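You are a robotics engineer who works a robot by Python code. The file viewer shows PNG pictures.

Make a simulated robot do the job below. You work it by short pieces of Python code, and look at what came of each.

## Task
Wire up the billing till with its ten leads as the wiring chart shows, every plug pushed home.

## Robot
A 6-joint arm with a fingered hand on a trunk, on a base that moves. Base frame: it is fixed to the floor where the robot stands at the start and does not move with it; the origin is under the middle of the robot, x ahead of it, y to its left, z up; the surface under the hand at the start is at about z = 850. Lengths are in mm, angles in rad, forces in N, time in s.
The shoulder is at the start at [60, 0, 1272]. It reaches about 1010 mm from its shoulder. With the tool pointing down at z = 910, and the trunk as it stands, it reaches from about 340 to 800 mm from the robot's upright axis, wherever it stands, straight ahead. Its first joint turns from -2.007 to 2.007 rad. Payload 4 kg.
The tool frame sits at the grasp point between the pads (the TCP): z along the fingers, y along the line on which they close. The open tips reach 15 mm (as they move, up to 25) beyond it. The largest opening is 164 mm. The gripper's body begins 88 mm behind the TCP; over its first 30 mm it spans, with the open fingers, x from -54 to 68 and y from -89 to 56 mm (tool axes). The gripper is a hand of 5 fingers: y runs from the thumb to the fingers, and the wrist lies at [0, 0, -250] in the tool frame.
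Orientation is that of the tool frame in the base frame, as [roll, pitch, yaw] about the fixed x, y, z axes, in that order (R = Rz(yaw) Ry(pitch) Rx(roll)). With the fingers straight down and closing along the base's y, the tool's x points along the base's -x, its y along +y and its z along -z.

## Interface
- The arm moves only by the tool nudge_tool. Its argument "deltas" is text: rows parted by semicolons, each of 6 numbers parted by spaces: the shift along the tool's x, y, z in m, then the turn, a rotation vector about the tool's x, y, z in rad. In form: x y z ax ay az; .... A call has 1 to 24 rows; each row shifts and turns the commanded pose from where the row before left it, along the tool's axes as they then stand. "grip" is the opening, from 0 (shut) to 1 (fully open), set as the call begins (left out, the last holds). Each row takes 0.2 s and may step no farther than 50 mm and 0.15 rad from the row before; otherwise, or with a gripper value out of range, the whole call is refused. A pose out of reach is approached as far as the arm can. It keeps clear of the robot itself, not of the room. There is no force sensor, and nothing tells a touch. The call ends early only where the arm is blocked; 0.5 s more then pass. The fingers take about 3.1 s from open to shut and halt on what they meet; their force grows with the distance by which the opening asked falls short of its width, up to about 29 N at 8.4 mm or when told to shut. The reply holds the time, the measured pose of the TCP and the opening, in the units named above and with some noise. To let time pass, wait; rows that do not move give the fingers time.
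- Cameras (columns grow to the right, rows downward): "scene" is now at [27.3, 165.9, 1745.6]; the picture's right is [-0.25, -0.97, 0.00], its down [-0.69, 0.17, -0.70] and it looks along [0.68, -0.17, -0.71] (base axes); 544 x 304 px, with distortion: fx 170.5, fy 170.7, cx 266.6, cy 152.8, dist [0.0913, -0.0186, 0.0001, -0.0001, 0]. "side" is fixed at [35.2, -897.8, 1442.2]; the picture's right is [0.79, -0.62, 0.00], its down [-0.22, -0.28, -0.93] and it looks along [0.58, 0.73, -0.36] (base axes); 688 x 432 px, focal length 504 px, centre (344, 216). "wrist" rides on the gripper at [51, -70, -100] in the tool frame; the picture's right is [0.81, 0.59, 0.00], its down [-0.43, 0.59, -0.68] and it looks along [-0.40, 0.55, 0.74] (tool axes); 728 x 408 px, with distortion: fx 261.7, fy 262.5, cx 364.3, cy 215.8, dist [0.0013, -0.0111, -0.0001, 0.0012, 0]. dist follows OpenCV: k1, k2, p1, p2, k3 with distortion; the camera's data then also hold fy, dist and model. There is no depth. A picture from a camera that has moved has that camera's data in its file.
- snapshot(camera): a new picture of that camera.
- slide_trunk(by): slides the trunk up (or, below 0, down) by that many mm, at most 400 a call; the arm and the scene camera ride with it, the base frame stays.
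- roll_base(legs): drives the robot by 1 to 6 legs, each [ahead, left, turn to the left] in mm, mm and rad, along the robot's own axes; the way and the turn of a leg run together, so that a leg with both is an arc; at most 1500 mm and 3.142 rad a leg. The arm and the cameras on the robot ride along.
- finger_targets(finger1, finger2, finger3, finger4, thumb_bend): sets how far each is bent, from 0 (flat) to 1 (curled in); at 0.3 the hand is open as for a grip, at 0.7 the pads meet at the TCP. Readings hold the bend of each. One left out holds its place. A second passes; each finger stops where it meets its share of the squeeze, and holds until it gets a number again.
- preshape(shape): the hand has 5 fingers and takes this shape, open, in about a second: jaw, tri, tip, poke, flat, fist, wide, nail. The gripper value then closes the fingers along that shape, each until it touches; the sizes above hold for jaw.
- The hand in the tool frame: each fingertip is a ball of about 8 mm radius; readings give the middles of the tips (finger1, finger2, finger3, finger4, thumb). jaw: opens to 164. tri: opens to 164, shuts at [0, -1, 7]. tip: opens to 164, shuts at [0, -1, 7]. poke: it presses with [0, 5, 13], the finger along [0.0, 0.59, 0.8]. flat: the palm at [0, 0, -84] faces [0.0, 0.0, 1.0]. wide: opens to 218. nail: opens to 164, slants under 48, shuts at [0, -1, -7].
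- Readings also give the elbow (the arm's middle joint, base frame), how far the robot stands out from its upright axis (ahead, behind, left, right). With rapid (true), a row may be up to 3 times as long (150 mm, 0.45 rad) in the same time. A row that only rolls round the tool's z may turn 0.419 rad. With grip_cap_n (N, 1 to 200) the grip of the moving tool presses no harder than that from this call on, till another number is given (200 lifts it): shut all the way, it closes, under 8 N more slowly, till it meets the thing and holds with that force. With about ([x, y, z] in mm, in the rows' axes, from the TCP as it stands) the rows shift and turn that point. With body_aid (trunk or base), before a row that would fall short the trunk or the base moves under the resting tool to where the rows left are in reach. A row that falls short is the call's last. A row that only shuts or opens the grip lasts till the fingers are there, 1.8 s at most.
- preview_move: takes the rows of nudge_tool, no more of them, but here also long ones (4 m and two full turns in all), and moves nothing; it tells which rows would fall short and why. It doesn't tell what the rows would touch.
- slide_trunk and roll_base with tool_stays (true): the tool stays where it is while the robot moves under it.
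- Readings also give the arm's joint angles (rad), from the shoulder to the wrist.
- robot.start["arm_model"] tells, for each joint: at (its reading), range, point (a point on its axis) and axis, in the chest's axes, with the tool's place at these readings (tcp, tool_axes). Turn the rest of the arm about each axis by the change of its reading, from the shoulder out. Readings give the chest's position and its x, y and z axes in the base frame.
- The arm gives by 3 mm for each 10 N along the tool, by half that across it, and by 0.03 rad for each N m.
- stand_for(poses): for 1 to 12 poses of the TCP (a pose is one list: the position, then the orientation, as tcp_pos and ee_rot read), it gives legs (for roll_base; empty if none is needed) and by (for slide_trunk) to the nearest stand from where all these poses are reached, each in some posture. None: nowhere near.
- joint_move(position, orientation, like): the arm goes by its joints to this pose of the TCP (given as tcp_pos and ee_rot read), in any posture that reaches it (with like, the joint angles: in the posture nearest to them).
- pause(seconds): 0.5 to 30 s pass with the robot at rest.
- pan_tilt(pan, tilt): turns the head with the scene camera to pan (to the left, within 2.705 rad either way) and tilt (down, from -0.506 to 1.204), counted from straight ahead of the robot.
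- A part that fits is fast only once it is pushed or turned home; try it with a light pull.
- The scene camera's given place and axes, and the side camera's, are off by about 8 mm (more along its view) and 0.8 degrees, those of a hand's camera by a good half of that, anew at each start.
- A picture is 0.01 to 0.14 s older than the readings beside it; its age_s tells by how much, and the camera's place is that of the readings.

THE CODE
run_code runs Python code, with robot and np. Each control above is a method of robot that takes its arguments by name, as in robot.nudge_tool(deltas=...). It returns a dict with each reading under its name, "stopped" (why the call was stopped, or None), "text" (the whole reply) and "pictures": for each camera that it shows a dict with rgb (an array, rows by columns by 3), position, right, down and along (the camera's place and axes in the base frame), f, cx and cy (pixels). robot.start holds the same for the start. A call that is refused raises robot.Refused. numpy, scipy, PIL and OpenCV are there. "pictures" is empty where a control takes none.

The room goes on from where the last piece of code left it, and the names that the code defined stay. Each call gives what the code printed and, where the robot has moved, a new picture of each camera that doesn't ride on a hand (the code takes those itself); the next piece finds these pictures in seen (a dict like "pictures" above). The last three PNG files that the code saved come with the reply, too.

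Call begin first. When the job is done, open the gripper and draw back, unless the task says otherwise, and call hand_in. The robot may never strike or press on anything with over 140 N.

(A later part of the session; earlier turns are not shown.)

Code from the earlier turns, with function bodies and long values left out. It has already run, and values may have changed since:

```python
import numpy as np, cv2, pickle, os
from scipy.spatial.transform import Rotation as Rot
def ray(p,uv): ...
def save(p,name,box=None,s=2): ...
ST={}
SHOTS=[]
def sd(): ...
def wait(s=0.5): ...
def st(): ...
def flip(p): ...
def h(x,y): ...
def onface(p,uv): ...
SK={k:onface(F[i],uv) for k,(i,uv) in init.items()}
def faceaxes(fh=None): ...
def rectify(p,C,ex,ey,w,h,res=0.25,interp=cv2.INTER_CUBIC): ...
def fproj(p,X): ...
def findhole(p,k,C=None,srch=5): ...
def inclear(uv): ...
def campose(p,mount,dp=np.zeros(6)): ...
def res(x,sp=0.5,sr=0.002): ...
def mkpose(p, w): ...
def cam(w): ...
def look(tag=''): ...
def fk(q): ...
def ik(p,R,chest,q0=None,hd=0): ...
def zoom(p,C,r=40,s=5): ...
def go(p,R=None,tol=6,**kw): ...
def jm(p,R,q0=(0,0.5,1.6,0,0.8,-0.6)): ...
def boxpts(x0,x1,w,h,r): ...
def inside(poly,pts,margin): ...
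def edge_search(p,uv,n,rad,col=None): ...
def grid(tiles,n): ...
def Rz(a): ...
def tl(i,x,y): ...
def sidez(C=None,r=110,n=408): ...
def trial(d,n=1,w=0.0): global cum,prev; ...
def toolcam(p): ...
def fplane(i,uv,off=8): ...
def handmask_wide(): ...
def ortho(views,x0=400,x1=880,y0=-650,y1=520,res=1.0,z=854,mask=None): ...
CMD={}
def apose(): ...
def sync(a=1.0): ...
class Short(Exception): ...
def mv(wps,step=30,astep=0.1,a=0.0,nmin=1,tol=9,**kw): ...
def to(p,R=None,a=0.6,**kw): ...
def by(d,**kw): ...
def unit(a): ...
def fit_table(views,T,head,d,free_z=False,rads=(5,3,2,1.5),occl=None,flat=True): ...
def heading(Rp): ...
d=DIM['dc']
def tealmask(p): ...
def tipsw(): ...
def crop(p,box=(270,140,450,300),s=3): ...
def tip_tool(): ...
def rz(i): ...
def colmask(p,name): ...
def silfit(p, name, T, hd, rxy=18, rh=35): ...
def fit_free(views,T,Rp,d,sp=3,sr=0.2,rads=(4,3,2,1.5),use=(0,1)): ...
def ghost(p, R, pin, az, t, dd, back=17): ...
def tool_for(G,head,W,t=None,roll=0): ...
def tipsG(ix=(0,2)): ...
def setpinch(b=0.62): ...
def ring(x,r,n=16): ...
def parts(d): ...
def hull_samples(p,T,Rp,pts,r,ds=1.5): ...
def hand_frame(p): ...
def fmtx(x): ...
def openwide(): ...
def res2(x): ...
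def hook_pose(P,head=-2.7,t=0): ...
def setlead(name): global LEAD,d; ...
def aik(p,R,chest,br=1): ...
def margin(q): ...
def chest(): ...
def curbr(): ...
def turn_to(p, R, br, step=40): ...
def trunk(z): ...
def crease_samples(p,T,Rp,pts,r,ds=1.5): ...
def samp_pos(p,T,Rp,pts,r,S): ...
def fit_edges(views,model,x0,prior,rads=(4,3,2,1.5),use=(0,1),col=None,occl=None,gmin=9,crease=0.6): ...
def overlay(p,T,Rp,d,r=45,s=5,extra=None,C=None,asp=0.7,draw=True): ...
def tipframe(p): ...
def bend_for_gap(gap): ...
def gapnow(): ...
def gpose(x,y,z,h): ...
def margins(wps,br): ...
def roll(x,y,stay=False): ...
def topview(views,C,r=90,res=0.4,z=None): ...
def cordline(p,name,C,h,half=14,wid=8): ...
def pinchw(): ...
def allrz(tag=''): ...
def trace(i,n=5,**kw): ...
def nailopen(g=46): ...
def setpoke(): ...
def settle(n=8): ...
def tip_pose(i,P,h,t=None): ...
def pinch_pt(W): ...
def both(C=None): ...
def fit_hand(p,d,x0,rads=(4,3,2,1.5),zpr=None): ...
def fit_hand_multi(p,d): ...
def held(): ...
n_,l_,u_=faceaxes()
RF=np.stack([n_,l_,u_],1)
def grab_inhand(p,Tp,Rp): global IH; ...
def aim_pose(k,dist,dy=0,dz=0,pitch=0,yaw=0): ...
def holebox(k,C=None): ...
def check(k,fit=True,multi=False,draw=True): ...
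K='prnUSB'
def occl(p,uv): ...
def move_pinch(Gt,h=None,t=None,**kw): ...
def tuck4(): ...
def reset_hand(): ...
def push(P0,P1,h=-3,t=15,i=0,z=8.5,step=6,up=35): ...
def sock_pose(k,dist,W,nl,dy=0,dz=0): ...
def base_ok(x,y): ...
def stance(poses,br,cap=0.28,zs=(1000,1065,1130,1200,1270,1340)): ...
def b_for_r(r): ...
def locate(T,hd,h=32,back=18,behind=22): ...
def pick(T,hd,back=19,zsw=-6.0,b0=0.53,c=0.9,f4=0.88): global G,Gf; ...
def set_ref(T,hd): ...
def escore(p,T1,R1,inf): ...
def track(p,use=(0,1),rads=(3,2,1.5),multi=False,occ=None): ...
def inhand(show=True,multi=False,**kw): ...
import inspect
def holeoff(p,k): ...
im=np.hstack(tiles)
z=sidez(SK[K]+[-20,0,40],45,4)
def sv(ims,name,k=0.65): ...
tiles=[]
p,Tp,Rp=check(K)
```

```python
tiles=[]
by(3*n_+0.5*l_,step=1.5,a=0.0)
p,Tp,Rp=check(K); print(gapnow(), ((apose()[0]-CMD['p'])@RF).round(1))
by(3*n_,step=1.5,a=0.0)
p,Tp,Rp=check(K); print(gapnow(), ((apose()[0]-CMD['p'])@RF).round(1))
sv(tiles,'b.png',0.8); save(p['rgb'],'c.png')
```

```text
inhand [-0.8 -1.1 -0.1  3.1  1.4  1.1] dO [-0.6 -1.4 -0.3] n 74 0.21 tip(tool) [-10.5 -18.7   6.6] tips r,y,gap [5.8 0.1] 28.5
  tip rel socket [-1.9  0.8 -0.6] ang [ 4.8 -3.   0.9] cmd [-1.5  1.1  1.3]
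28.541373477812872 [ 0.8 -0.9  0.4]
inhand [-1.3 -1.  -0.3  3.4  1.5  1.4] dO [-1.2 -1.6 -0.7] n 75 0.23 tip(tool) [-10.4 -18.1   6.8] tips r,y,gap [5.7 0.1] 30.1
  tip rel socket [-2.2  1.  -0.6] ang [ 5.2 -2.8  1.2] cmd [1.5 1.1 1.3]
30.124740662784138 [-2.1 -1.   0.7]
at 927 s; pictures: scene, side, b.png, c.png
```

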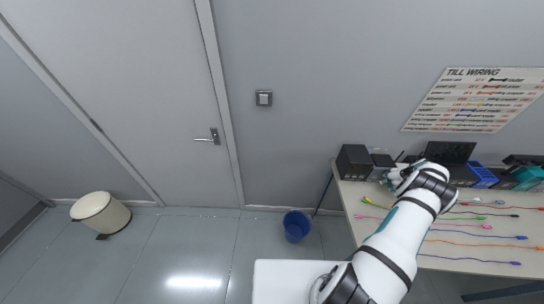

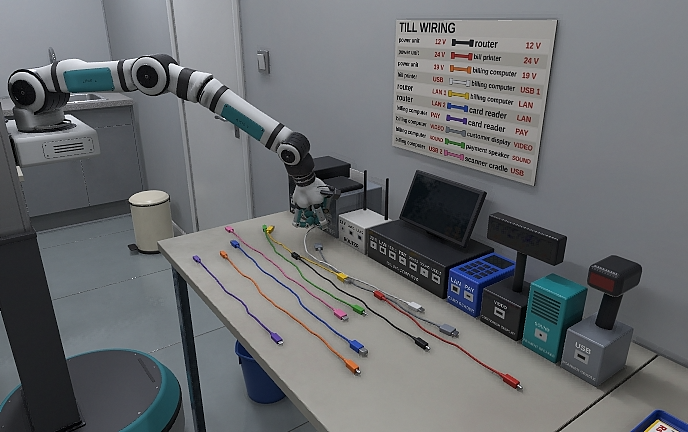

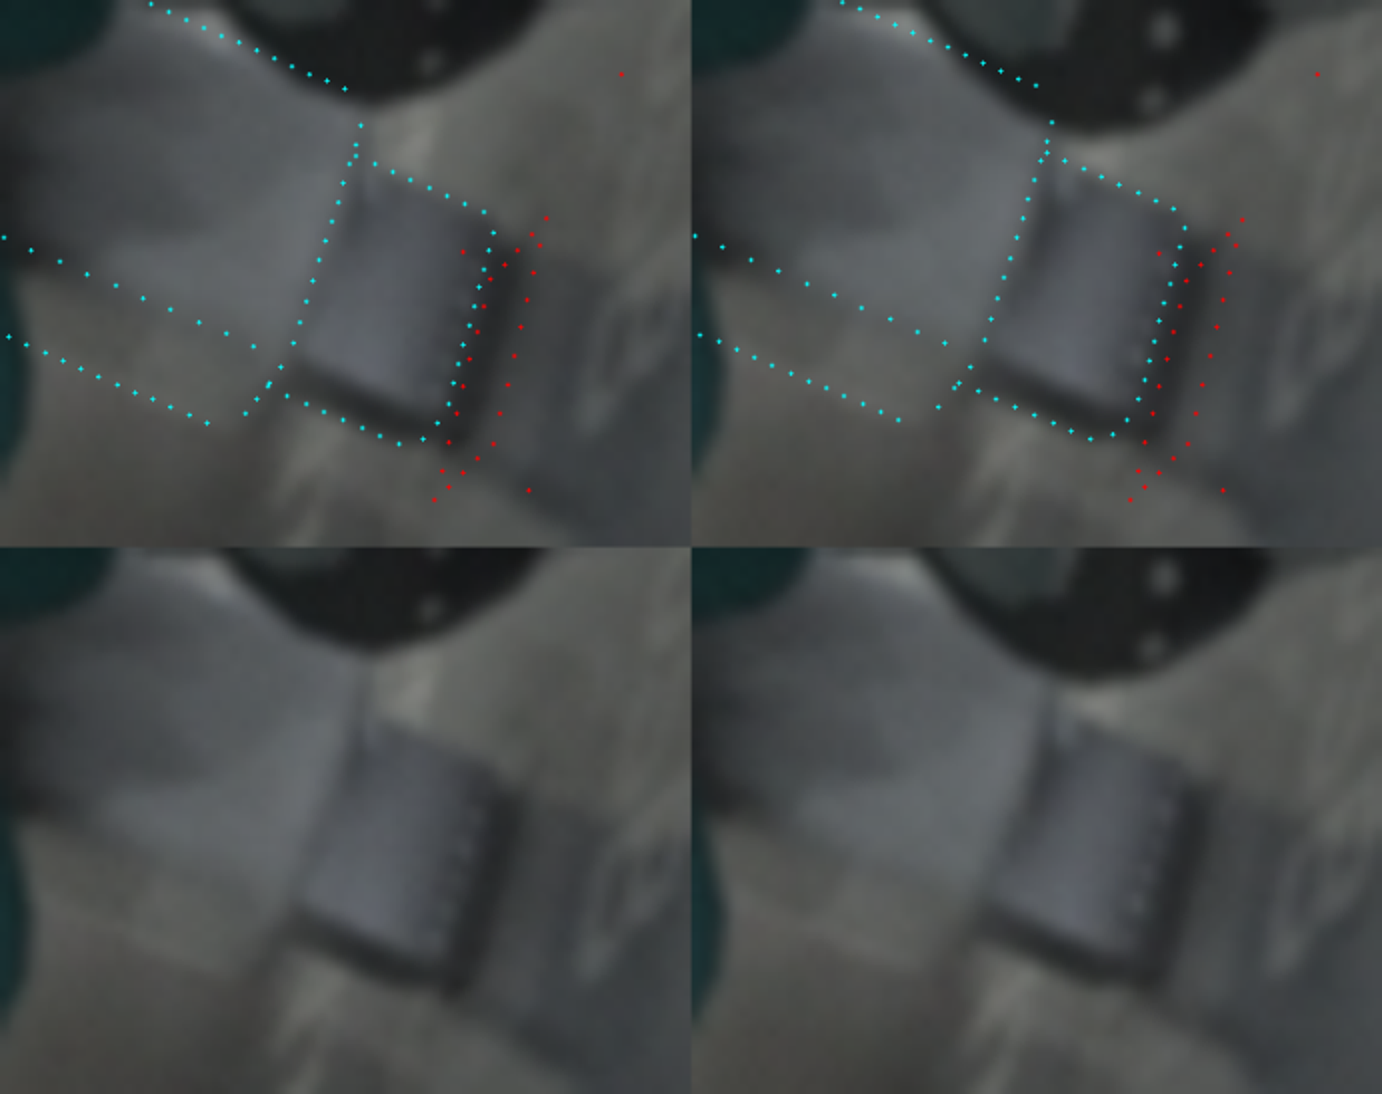

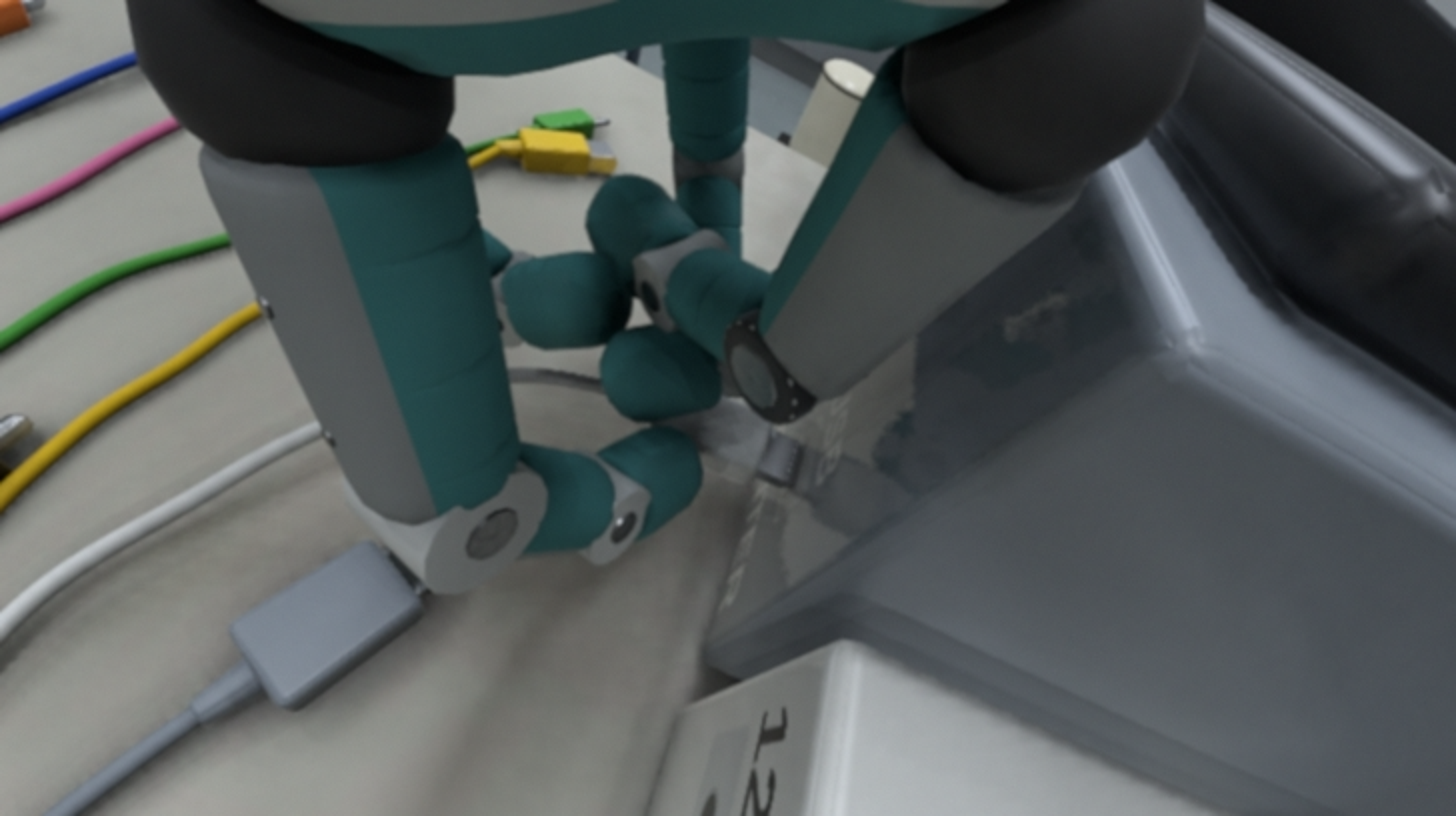

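```python
print(len(SHOTS), type(SHOTS[-1]), SHOTS[-1].keys() if hasattr(SHOTS[-1],'keys') else '')
for i in range(-14,0):
    s=SHOTS[i]; q_=cam(s); print(i,((q_['tcp']-SK[K])@RF).round(1), ((q_['position']-SK[K])@RF).round(1))
```

```text
173 <class 'dict'> dict_keys(['position', 'right', 'down', 'along', 'f', 'cx', 'cy', 'fy', 'dist', 'model', 'age_s', 'rgb', 'tcp', 'R', 'tag', 'tips', 'base', 'q', 'id'])
-14 [-127.2   41.2   18.3] [-71.8 -10.8 122. ]
-13 [-126.9   42.7   18.1] [-71.7  -9.4 121.8]
-12 [-110.5    4.2   14.9] [-111.1  -71.3  119. ]
-11 [-62.4  -1.    1.3] [-72.3 -76.6 104.8]
-10 [-62.4  -1.    1.3] [-72.3 -76.6 104.8]
-9 [-36.4   2.4  -4.4] [-49.8 -71.9  99.6]
-8 [-28.7   3.5  -4.4] [-37.6 -73.8  97.8]
-7 [-25.9   2.1  -3.5] [-35.  -76.4  97.8]
-6 [-23.6   3.1  -3.8] [-32.7 -75.5  97.4]
-5 [-22.6   2.8  -3.1] [-31.7 -75.7  98.2]
-4 [-29.1   3.9  -4.7] [-38.4 -74.6  96.7]
-3 [-28.    2.6  -1.9] [-37.2 -75.9  99.5]
-2 [-24.2   3.4  -1.7] [-33.4 -75.1  99.6]
-1 [-24.    3.3  -1.4] [-33.1 -75.3  99.9]
at 927 s; pictures: none, as the robot has not moved
```

```python
def enh(im,lo=1,hi=99):
    g=im.astype(np.float32); a,b=np.percentile(g,[lo,hi]); return np.clip((g-a)/(b-a)*255,0,255).astype(np.uint8)
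def facev(p,k,w=44,h=56,res=0.125,cz=4):
    C=SK[k]+cz*u_; im,A,B,uv=rectify(p,C,-l_,-u_,w,h,res=res); im=np.ascontiguousarray(enh(im))
    for y in range(-20,21,5):
        for z in range(-20,31,5):
            c=(int((w/2-y)/res),int((h/2-(z-cz))/res)); cv2.circle(im,c,3 if (y,z)==(0,0) else 1,(255,0,0),-1)
    return im
ims=[facev(cam(SHOTS[i]),K) for i in (-10,-9,-3,-5,-1)]
save(np.hstack(ims),'a.png',s=1)
```

```text
at 927 s; pictures: a.png
```

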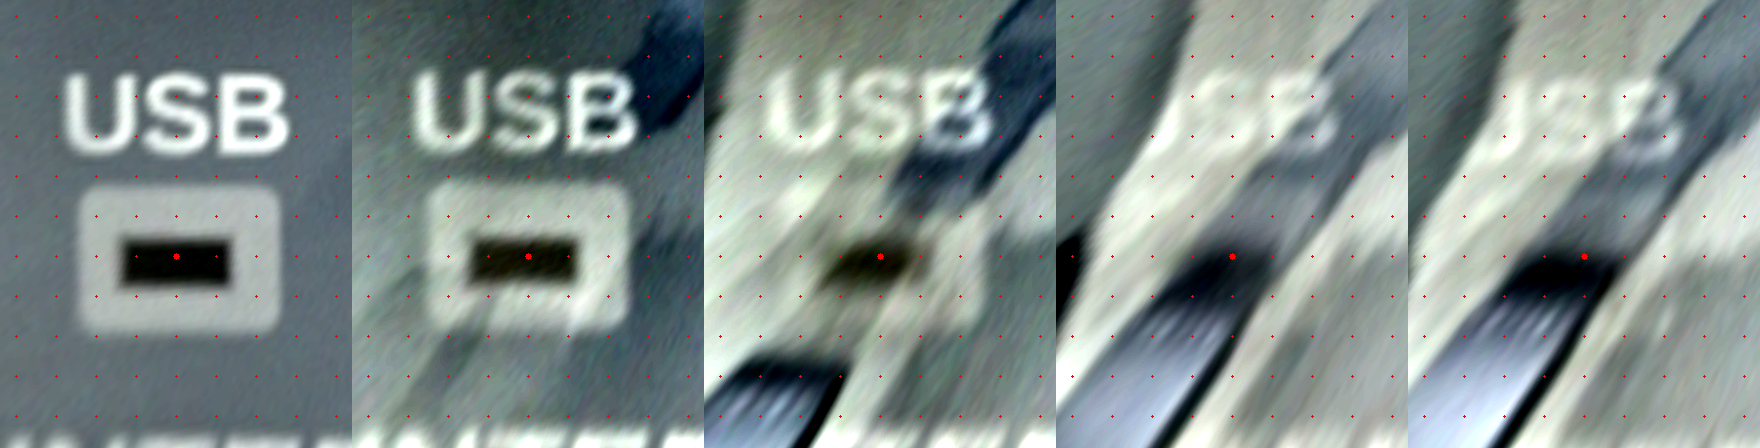

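```python
FACE={}
def hp(g,s1=2,s2=14): g=g.astype(np.float32); return cv2.GaussianBlur(g,(0,0),s1)-cv2.GaussianBlur(g,(0,0),s2)
def face_ref(p,k):
    off,sc=holeoff(p,k); C=SK[k]+RF@off
    im,A,B,uv=rectify(p,C+18*u_,-l_,-u_,34,16,res=0.25); FACE[k]=hp(im.mean(2),1,8); return off,sc
def face_off(p,k,srch=6):
    im,A,B,uv=rectify(p,SK[k]+18*u_,-l_,-u_,34+2*srch,16+2*srch,res=0.25)
    c=cv2.matchTemplate(np.clip(hp(im.mean(2),1,8),-8,8),FACE[k],cv2.TM_CCOEFF_NORMED); j,i=np.unravel_index(c.argmax(),c.shape); cy,cx=(np.array(c.shape)-1)/2
    return np.array([0,-(i-cx)*.25,-(j-cy)*.25]),round(float(c.max()),2)
def facev(p,k,off=None,w=40,h=56,res=0.125,cz=0):
    if off is None: off,sc=face_off(p,k); print('  face off',off[1:],sc)
    C=SK[k]+RF@off+cz*u_; im,A,B,uv=rectify(p,C,-l_,-u_,w,h,res=res); im=np.ascontiguousarray(enh(im))
    for P in holebox(k,np.zeros(3)):
        cv2.circle(im,(int((w/2-P@l_)/res),int((h/2-(P[2]-cz))/res)),1,(255,0,0),-1)
    return im
print(face_ref(cam(SHOTS[-10]),K))
ims=[facev(cam(SHOTS[i]),K) for i in (-9,-5,-1)]
tiles=[]
by(-5*n_,step=2,a=0.0); by(1.3*u_,step=2,a=0)
p,Tp,Rp=check(K); ims.append(facev(p,K))
by(5*n_,step=1,a=0.0)
p,Tp,Rp=check(K); print(gapnow(), ((apose()[0]-CMD['p'])@RF).round(1)); ims.append(facev(p,K))
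save(np.hstack(ims),'a.png',s=1); sv(tiles,'b.png',0.6)
```

```text
(array([-0.  , -0.02, -0.9 ]), 0.99)
  face off [ 0.5 -0.5] 0.94
  face off [ 1.   -0.75] 0.5
  face off [ 2.   -1.75] 0.48
inhand [-0.4 -1.2  0.2  2.9  5.1  3.6] dO [ 0.1 -1.7 -0. ] n 75 0.25 tip(tool) [-11.3 -17.9   8.2] tips r,y,gap [6.1 1.4] 28.5
  tip rel socket [-4.5  2.1 -1.1] ang [4.4 0.7 3.5] cmd [-3.5  1.1  2.6]
  face off [ 1.   -0.25] 0.82
inhand [-1.6 -0.9 -0.1  3.4 -0.1  1. ] dO [-0.6 -1.5 -0.3] n 74 0.24 tip(tool) [-10.3 -18.1   5.7] tips r,y,gap [ 7.4 -3.6] 30.3
  tip rel socket [-1.   1.   0.8] ang [ 5.2 -4.4  0.7] cmd [1.5 1.1 2.6]
30.33694117738306 [-0.5 -0.9 -0.1]
  face off [ 1.  -0.5] 0.43
at 930 s; pictures: scene, side, a.png, b.png
```

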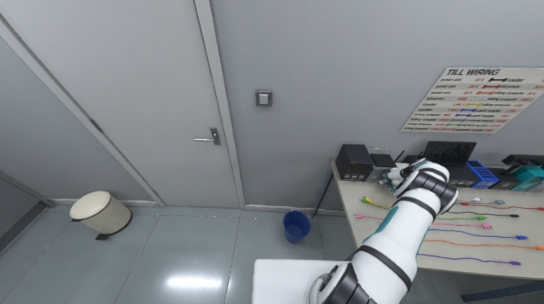

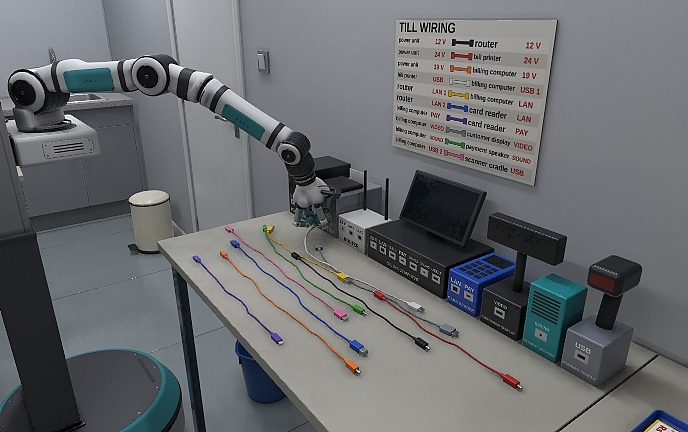

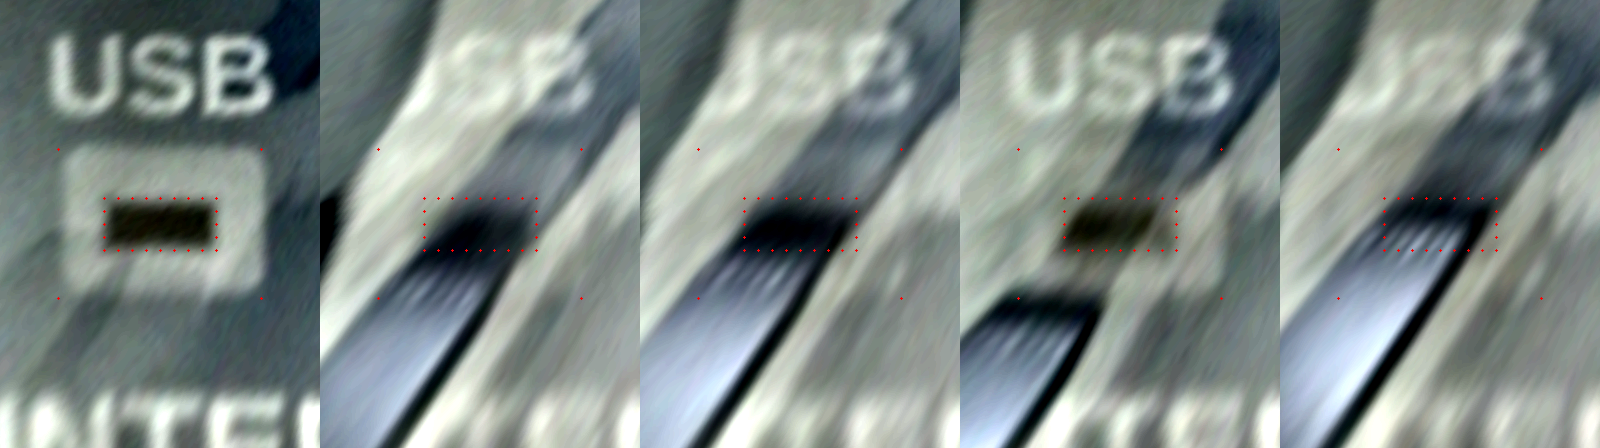

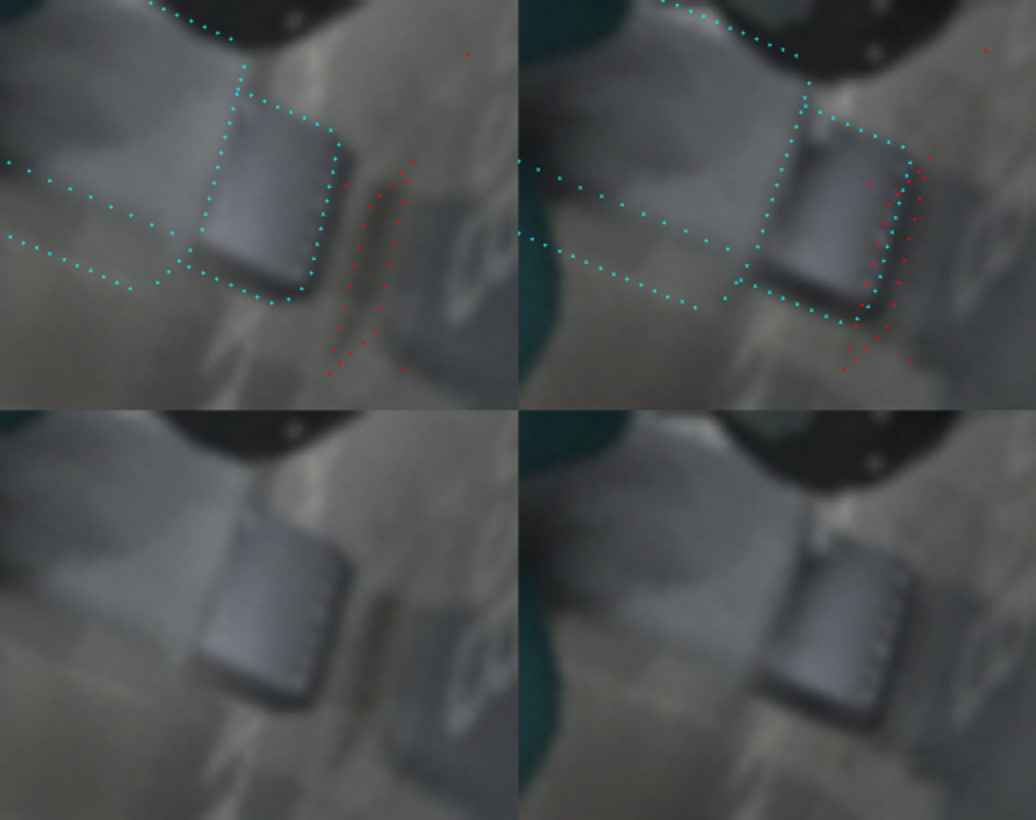

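```python
tiles=[]; ims=[]
for k in range(2):
    by(2*n_,step=1,a=0.0)
    p,Tp,Rp=check(K); print(gapnow(), ((apose()[0]-CMD['p'])@RF).round(1)); ims.append(facev(p,K))
save(np.hstack(ims),'a.png',s=1); sv(tiles,'b.png',0.6); save(p['rgb'],'c.png')
```

```text
inhand [-2.1 -1.   0.   3.8  1.2 -0.5] dO [-0.6 -1.5 -0.3] n 78 0.27 tip(tool) [ -9.3 -18.    6.1] tips r,y,gap [ 7.4 -3.6] 30.3
  tip rel socket [-0.6 -0.1  0.9] ang [ 5.6 -3.2 -0.7] cmd [3.5 1.1 2.6]
30.33694117738306 [-1.5 -1.3  0.5]
  face off [ 0.5  -0.75] 0.45
inhand [-1.7 -1.4 -0.2  2.4 -5.  -1.4] dO [-0.6 -1.5 -0.3] n 66 0.23 tip(tool) [ -9.3 -19.5   3.5] tips r,y,gap [ 7.4 -3.6] 30.3
  tip rel socket [ 0.3 -1.5  3. ] ang [ 4.4 -9.5 -1.8] cmd [5.5 1.1 2.6]
30.33694117738306 [-2.9 -1.7 -0.2]
  face off [ 0.75 -1.  ] 0.44
at 932 s; pictures: scene, side, a.png, b.png, c.png
```

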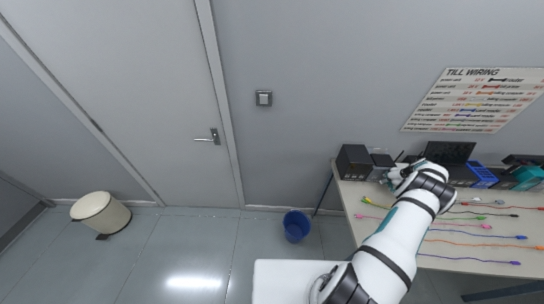

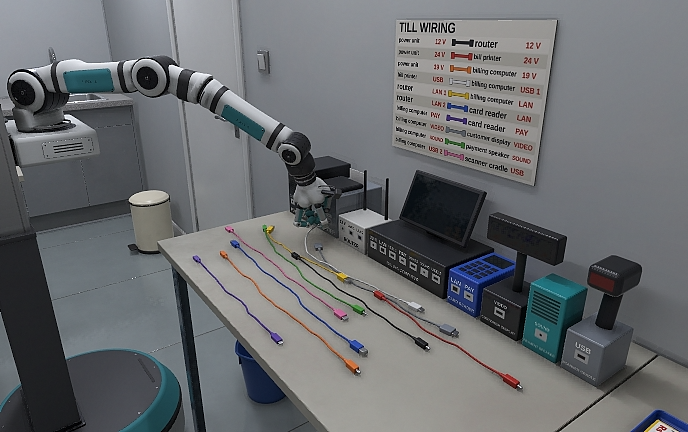

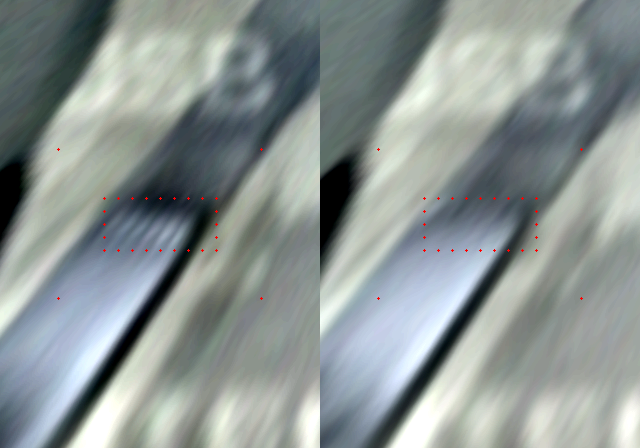

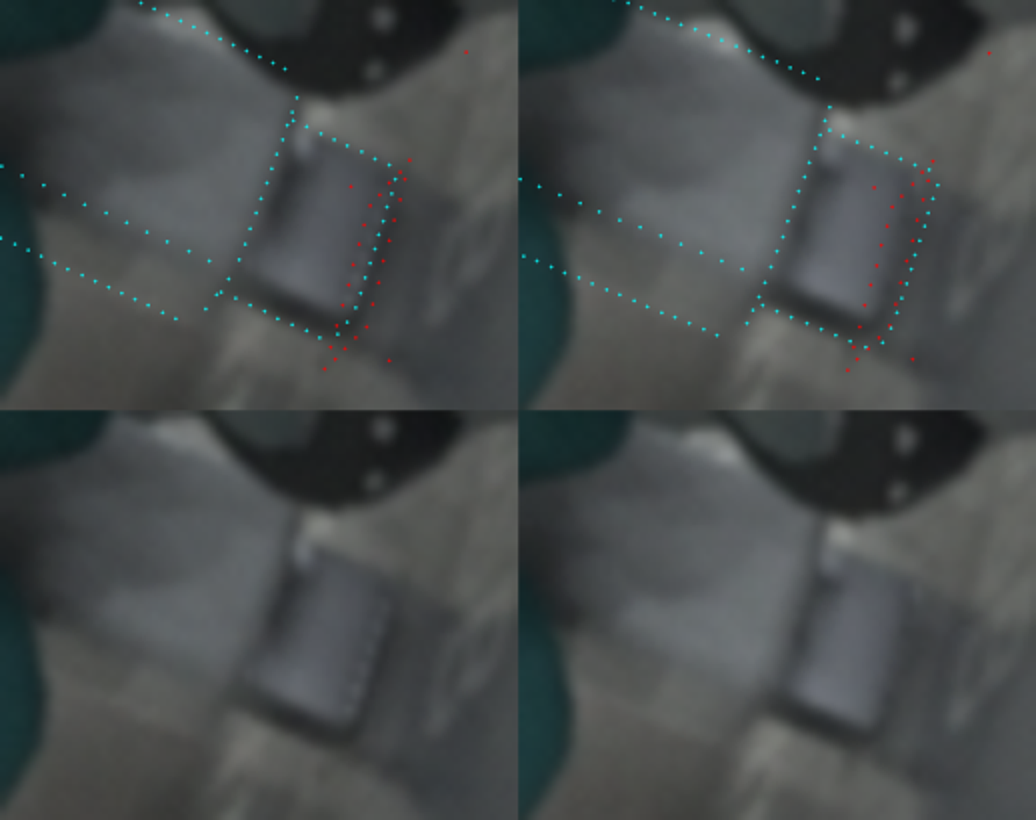

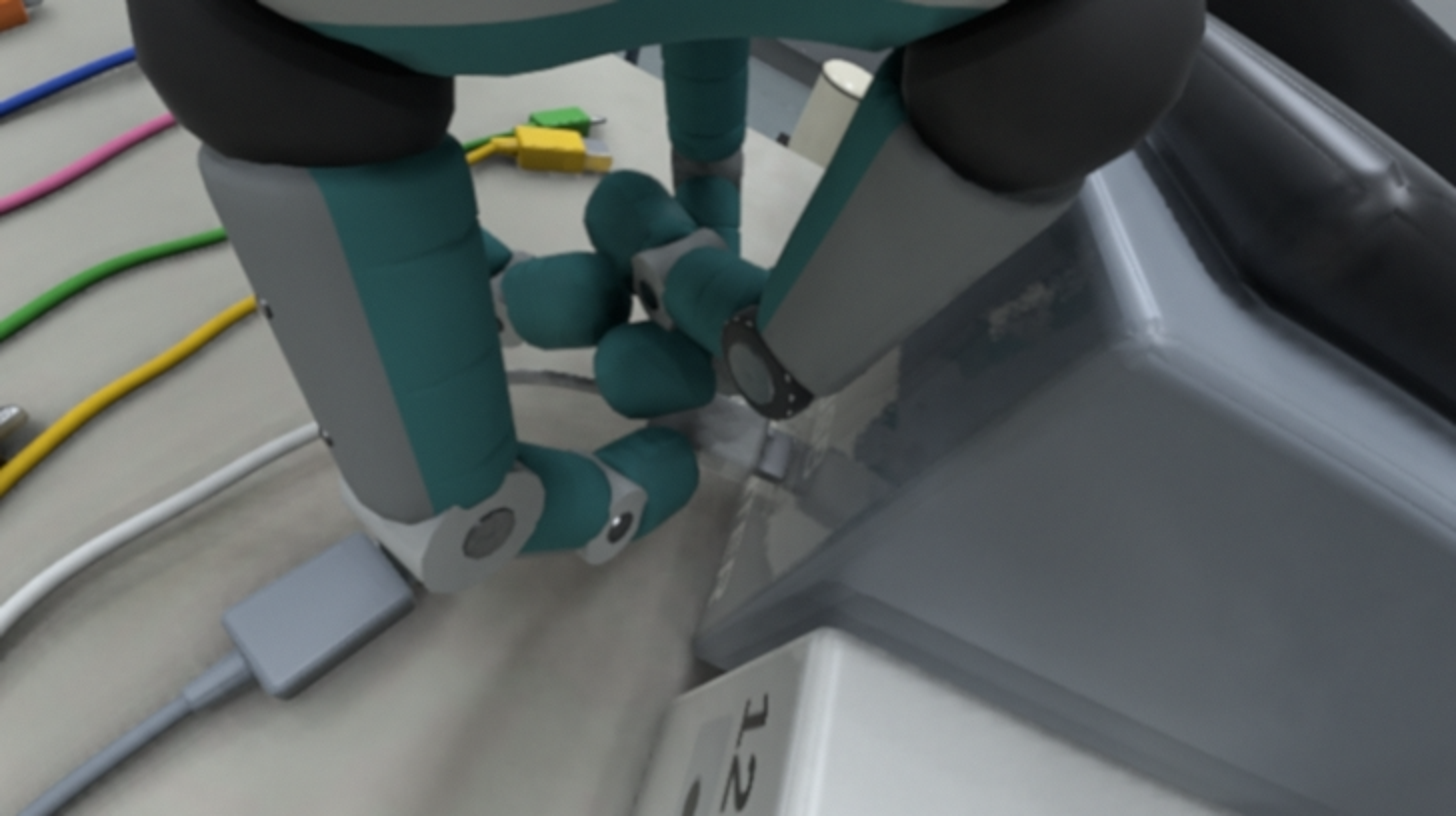

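```python
def defl(n=3):
    ps=[apose() for _ in range(n)]; p_=np.mean([a[0] for a in ps],0); rv=np.mean([Rot.from_matrix(a[1]@CMD['R'].T).as_rotvec() for a in ps],0)
    return ((p_-CMD['p'])@RF).round(1),np.degrees(rv@RF).round(2)
print(defl())
for s in SHOTS[-16:]:
    print(((s['tcp']-SK[K])@RF).round(1),np.degrees(Rot.from_matrix(s['R']@CMD['R'].T).as_rotvec()@RF).round(2))
z=sidez(SK[K]+[-20,0,40],40,600); save(z,'s.png',s=1)
```

```text
(array([-2.9, -1.7, -0.2]), array([ 0.27, -0.17,  0.11]))
[-112.     4.    14.3] [-1.57  4.6   0.55]
[-63.8  -1.1   1.2] [-1.5  -0.64  0.53]
[-63.8  -1.1   1.2] [-1.5  -0.64  0.53]
[-38.1   1.9  -4.5] [-2.27 -2.62  0.63]
[-29.8   3.5  -4.6] [-0.57 -0.19  0.62]
[-27.4   1.7  -4.4] [0.2  0.02 0.19]
[-24.4   2.5  -3.8] [0.27 0.12 0.16]
[-23.6   2.6  -3.5] [0.27 0.12 0.16]
[-30.    4.   -4.6] [0.2  0.02 0.13]
[-28.3   2.8  -2. ] [0.2  0.02 0.19]
[-24.6   3.3  -2.2] [0.2  0.02 0.13]
[-24.9   2.8  -1.8] [0.27 0.12 0.16]
[-28.2   4.   -1.5] [0.2  0.02 0.13]
[-23.    3.   -0.9] [0.27 0.12 0.16]
[-22.7   2.3  -0.8] [0.2  0.02 0.13]
[-21.3   1.8  -0.9] [ 0.3  -0.24  0.09]
at 932 s; pictures: s.png
```

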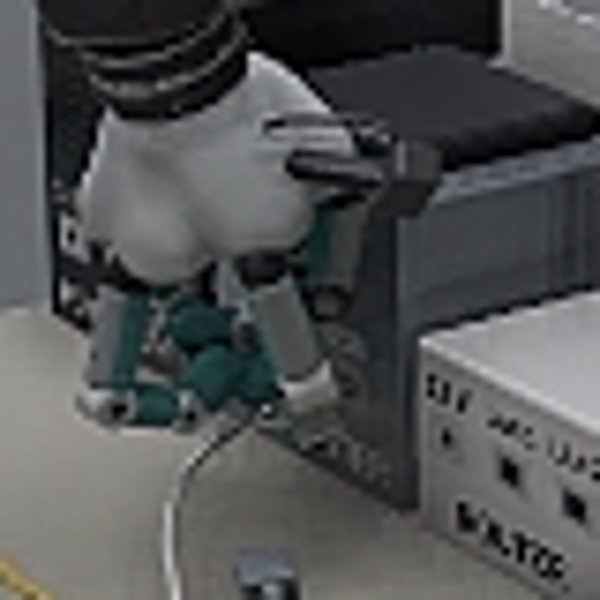

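```python
def lean(deg,dv=(0,0,0),c=None,**kw):
    tt=tip_tool(); c=(tt[0]+tt[2])/2 if c is None else c
    P=CMD['p']+CMD['R']@c; R=Rot.from_rotvec(-np.radians(deg)*l_).as_matrix()@CMD['R']
    return to(P+RF@np.array(dv,float)-R@c,R,a=0,astep=0.03,**kw)
def tiltnow(): return round(float(np.degrees(np.arccos(-CMD['R'][2,2]))),1)
print(((pinchw()-SK[K])@RF).round(1))
R_=Rot.from_rotvec(-np.radians(8)*l_).as_matrix()@CMD['R']; print(aik(CMD['p']+7*n_,R_,chest(),2).round(2))
tiles=[]; ims=[]
lean(6,(0,0.5,0.7),step=1)
p,Tp,Rp=check(K); print(gapnow(), defl(1),tiltnow(),((pinchw()-SK[K])@RF).round(1)); ims.append(facev(p,K))
save(np.hstack(ims),'a.png',s=1); sv(tiles,'b.png',0.6); save(p['rgb'],'c.png')
```

```text
[-26.7   0.4  -0.7]
[0.84 1.31 0.89 0.6  0.68 2.56]
inhand [-0.9 -1.5 -0.3  7.9 -2.1 -3.4] dO [-1.9 -1.5 -0.5] n 59 0.3 tip(tool) [ -8.5 -20.3   5.2] tips r,y,gap [ 7.8 -4.4] 27.7
  tip rel socket [ 1.2 -1.   6. ] ang [  9.9 -12.4  -4. ] cmd [5.  1.6 6.3]
27.66170638265109 (array([-2.4, -0.6,  0.7]), array([-0.33, -0.01, -0.22])) 26.4 [-27.5   2.1   0.5]
  face off [ 2.75 -3.  ] 0.68
at 933 s; pictures: scene, side, a.png, b.png, c.png
```

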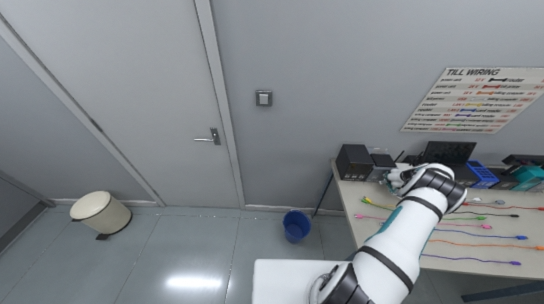

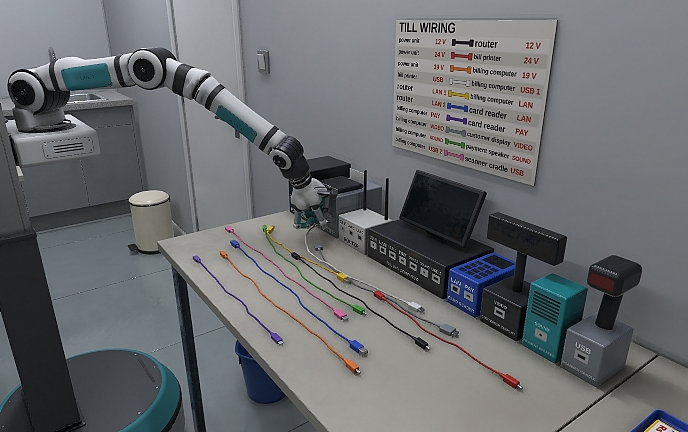

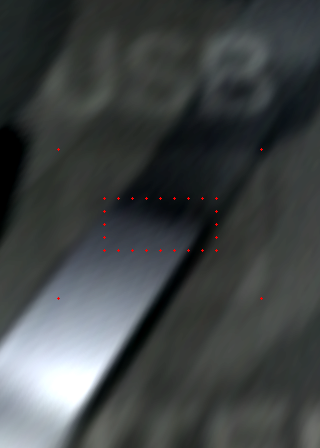

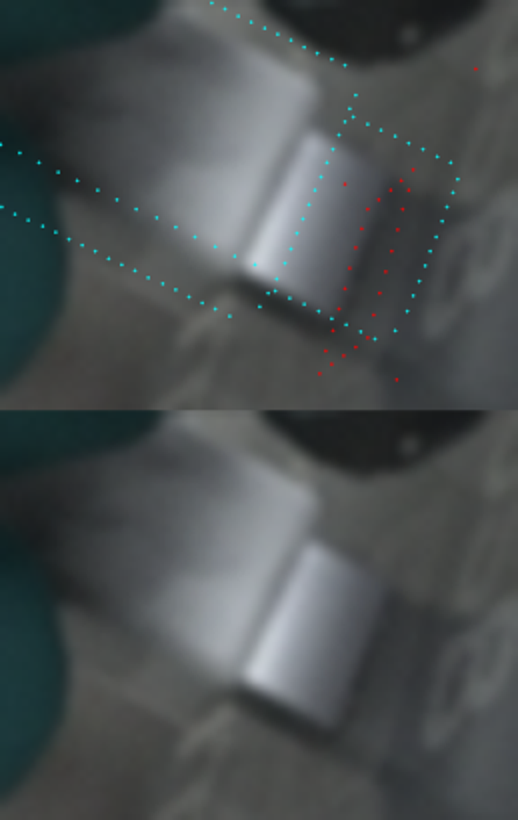

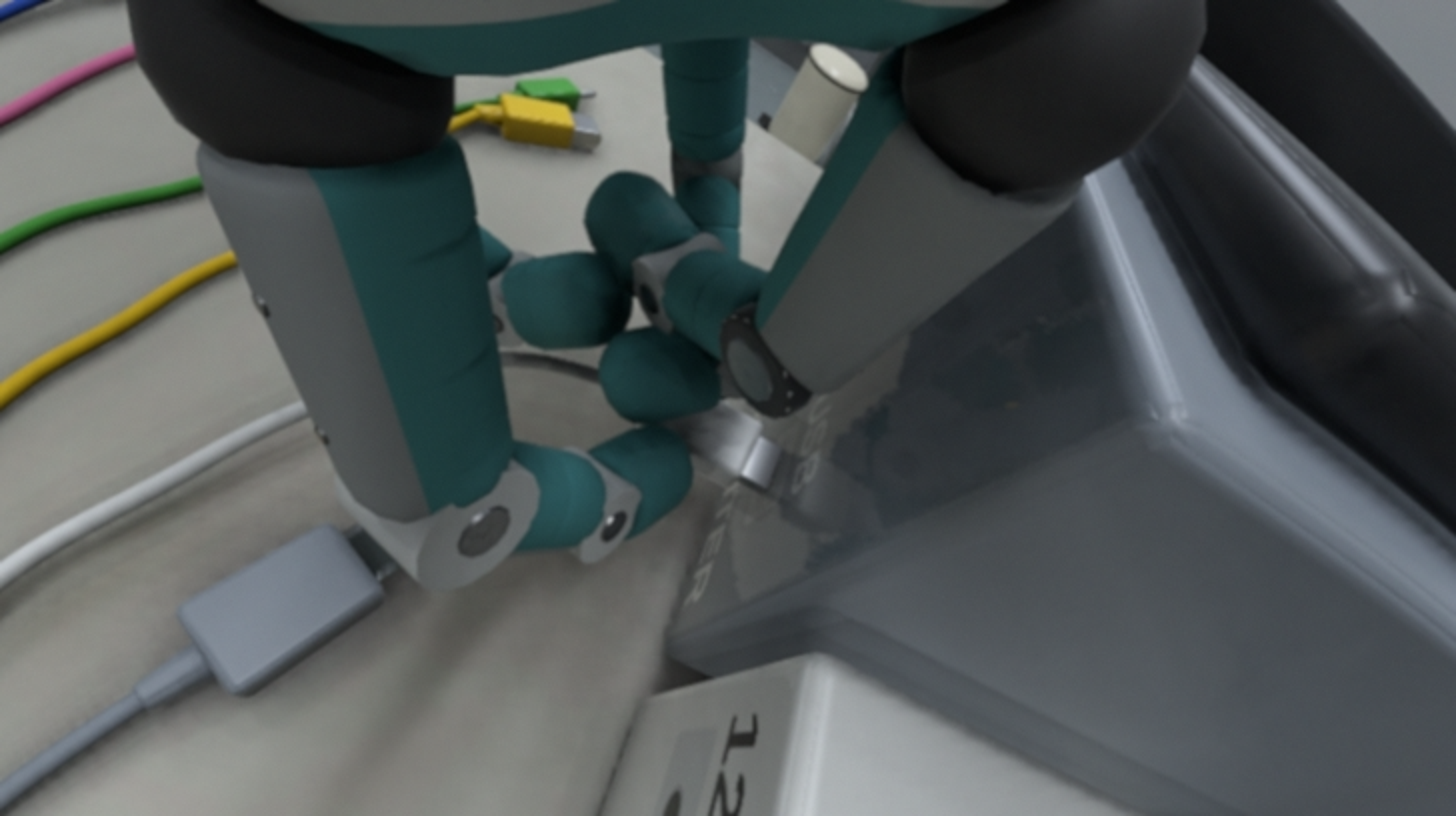

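```python
def corr(p,k,off=None):
    # picture with the camera shifted so that the hole projects where it is seen
    if off is None: off,sc=face_off(p,k)
    w=RF@off; r=SK[k]-p['position']; r/=np.linalg.norm(r); w=w-r*(w@r)
    q=dict(p); q['position']=p['position']-w; q['tcp']=p['tcp']-w; return q
def sockfit(p,k,dep0=(1,3,5),off=None,show=True,pz=0.9):
    q=corr(p,k,off); tt=q['tcp']+q['tips']@q['R'].T; Pc=(tt[0]+tt[2])/2
    def model(x,p_):
        Rp=RF@Rot.from_euler('xyz',x[3:]).as_matrix(); return SK[k]+RF@x[:3]-Rp@[d['nl'],0,0],Rp,d
    def prior(x):
        T_,Rp,_=model(x,q); e=(Pc-T_)@Rp
        return np.r_[(x[0]-4)/6,x[1:3]/0.5,x[3]/.08,x[4]/.15,x[5]/.15,(e[1]-1.2)/1.2,(e[2]-pz)/1.5]
    def occ(p_,uv):
        r=np.array([onpl(p_,u) for u in uv]); return occl(p_,uv)|(r[:,2]>-d['nh']/2-2.5)
    def onpl(p_,u):
        r=ray(p_,u); r=r[1] if isinstance(r,tuple) else r; t=((SK[k]-p_['position'])@n_)/(r@n_) if r@n_>1e-3 else 1e3; return (p_['position']+t*r-SK[k])@RF
    best=None
    for d0 in dep0:
        for ya in (-.08,0,.08):
            x,inf=fit_edges([q],model,np.array([d0,0,0,0,0,ya]),prior,rads=(3,2,1.5),occl=occ,use=(0,1)); sc=escore(q,*model(x,q)[:2],inf)
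            if best is None or sc>best[0]: best=(sc,x,inf)
    sc,x,inf=best; T_,Rp,_=model(x,q); print('  sock: depth,dy,dz',x[:3].round(1),'rpy',np.degrees(x[3:]).round(1),'n',inf['n'],round(inf['rms'],2),'pinch in plug',((Pc-T_)@Rp).round(1))
    if show: tiles.append(np.vstack([overlay(q,T_,Rp,d,r=40,s=4,C=SK[k]-n_*12,extra=holebox(k),asp=0.8),overlay(q,T_,Rp,d,r=40,s=4,C=SK[k]-n_*12,asp=0.8,draw=False)]))
    return x
print(ray(p,np.array([300.,200.])))
tiles=[]
for i in (-3,-2,-1): x=sockfit(cam(SHOTS[i]),K)
sv(tiles,'b.png',0.8)
```

```text
[[-0.015  0.553 -0.833]]
Traceback (most recent call last):
  File "code107", line 28, in <module>
    for i in (-3,-2,-1): x=sockfit(cam(SHOTS[i]),K)
                           ~~~~~~~^^^^^^^^^^^^^^^^^
  File "code107", line 21, in sockfit
    x,inf=fit_edges([q],model,np.array([d0,0,0,0,0,ya]),prior,rads=(3,2,1.5),occl=occ,use=(0,1)); sc=escore(q,*model(x,q)[:2],inf)
          ~~~~~~~~~^^^^^^^^^^^^^^^^^^^^^^^^^^^^^^^^^^^^^^^^^^^^^^^^^^^^^^^^^^^^^^^^^^^^^^^^^^^^^
  File "code107", line 15, in occ
    r=np.array([onpl(p_,u) for u in uv]); return occl(p_,uv)|(r[:,2]>-d['nh']/2-2.5)
                                                              ~^^^^^
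IndexError: index 2 is out of bounds for axis 1 with size 1
at 933 s; pictures: none, as the robot has not moved
```

```python
def onfaceuv(p_,uv,k):
    r=ray(p_,np.array(uv,float)); dn=np.maximum(r@n_,1e-3); t=((SK[k]-p_['position'])@n_)/dn; return (p_['position']+t[:,None]*r-SK[k])@RF
def sockfit(p,k,dep0=(1,3,5),off=None,show=True,pz=0.9):
    q=corr(p,k,off); tt=q['tcp']+q['tips']@q['R'].T; Pc=(tt[0]+tt[2])/2
    def model(x,p_):
        Rp=RF@Rot.from_euler('xyz',x[3:]).as_matrix(); return SK[k]+RF@x[:3]-Rp@[d['nl'],0,0],Rp,d
    def prior(x):
        T_,Rp,_=model(x,q); e=(Pc-T_)@Rp
        return np.r_[(x[0]-4)/6,x[1:3]/0.5,x[3]/.08,x[4]/.15,x[5]/.15,(e[1]+1.2)/1.2,(e[2]-pz)/1.5]
    def occ(p_,uv):
        if len(uv)==0: return np.zeros(0,bool)
        return occl(p_,uv)|(onfaceuv(p_,uv,k)[:,2]>-d['nh']/2-2.5)
    best=None
    for d0 in dep0:
        for ya in (-.08,0,.08):
            x,inf=fit_edges([q],model,np.array([d0,0,0,0,0,ya]),prior,rads=(3,2,1.5),occl=occ,use=(0,1)); sc=escore(q,*model(x,q)[:2],inf)
            if best is None or sc>best[0]: best=(sc,x,inf)
    sc,x,inf=best; T_,Rp,_=model(x,q); print('  sock: depth,dy,dz',x[:3].round(1),'rpy',np.degrees(x[3:]).round(1),'n',inf['n'],round(inf['rms'],2),'pinch in plug',((Pc-T_)@Rp).round(1))
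    if show: tiles.append(np.vstack([overlay(q,T_,Rp,d,r=40,s=4,C=SK[k]-n_*12,extra=holebox(k),asp=0.8),overlay(q,T_,Rp,d,r=40,s=4,C=SK[k]-n_*12,asp=0.8,draw=False)]))
    return x
tiles=[]
for i in (-3,-2,-1): x=sockfit(cam(SHOTS[i]),K)
sv(tiles,'b.png',0.8)
```

```text
sock: depth,dy,dz [0.4 0.3 0.4] rpy [ 3.8 -5.6 -1.7] n 63 0.28 pinch in plug [-19.   -0.1   2.4]
  sock: depth,dy,dz [0.9 0.2 0.3] rpy [ 3.4 -6.2 -1.2] n 63 0.29 pinch in plug [-18.8  -0.3   2. ]
  sock: depth,dy,dz [ 1.1 -0.3 -0. ] rpy [ 2.8 -3.9 -3.6] n 70 0.3 pinch in plug [-18.8   0.1   2.4]
at 933 s; pictures: b.png
```

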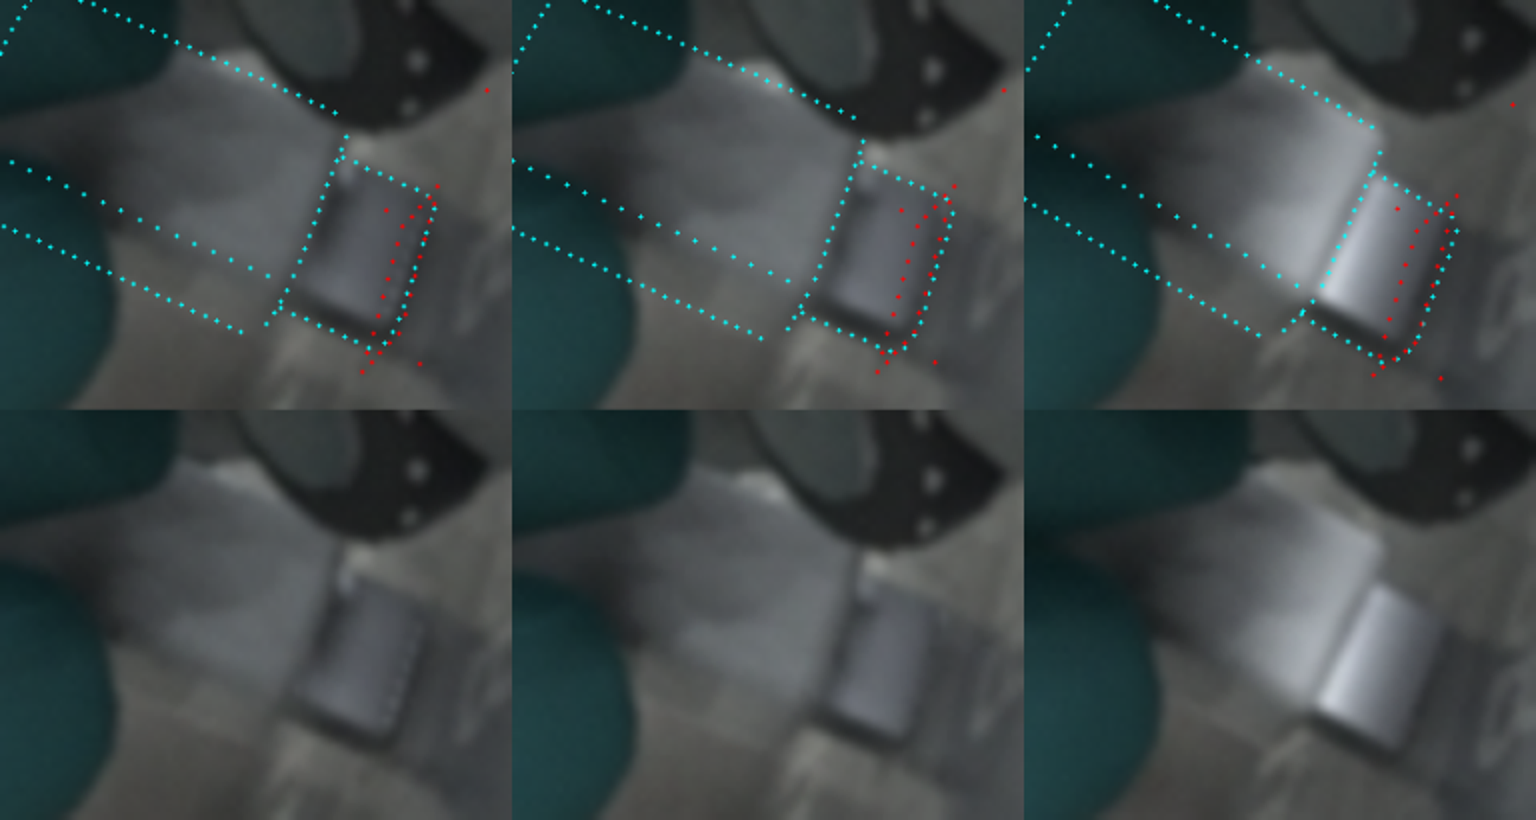

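```python
def rot_about(P,rpy,dv=(0,0,0),**kw):
    Q=Rot.from_rotvec(RF@np.radians(rpy)).as_matrix()
    return to(P+Q@(CMD['p']-P)+RF@np.array(dv,float),Q@CMD['R'],a=0,astep=0.03,**kw)
tiles=[]
rot_about(SK[K],[-3,0,3.5],[0,0,1.6],step=1)
p=look(); x=sockfit(p,K); print(gapnow(), defl(1),tiltnow())
by(2*n_,step=1,a=0)
p=look(); x=sockfit(p,K,dep0=(1,3,5)); print(gapnow(), defl(1),tiltnow())
sv(tiles,'b.png',0.8); save(p['rgb'],'c.png')
```

```text
sock: depth,dy,dz [1.1 0.  0.2] rpy [ 1.2 -3.1 -3. ] n 62 0.31 pinch in plug [-17.8  -0.7   3.2]
29.28702784510576 (array([-0.4,  0.7,  1.2]), array([-0.25,  0.2 , -0.26])) 26.3
  sock: depth,dy,dz [ 0.4 -0.3 -0.1] rpy [ 0.3  0.3 -0.6] n 53 0.2 pinch in plug [-16.4  -1.    2.1]
29.121298047992298 (array([-2.1, -0.9,  1.2]), array([-0.05, -0.05,  0.16])) 26.3
at 935 s; pictures: scene, side, b.png, c.png
```

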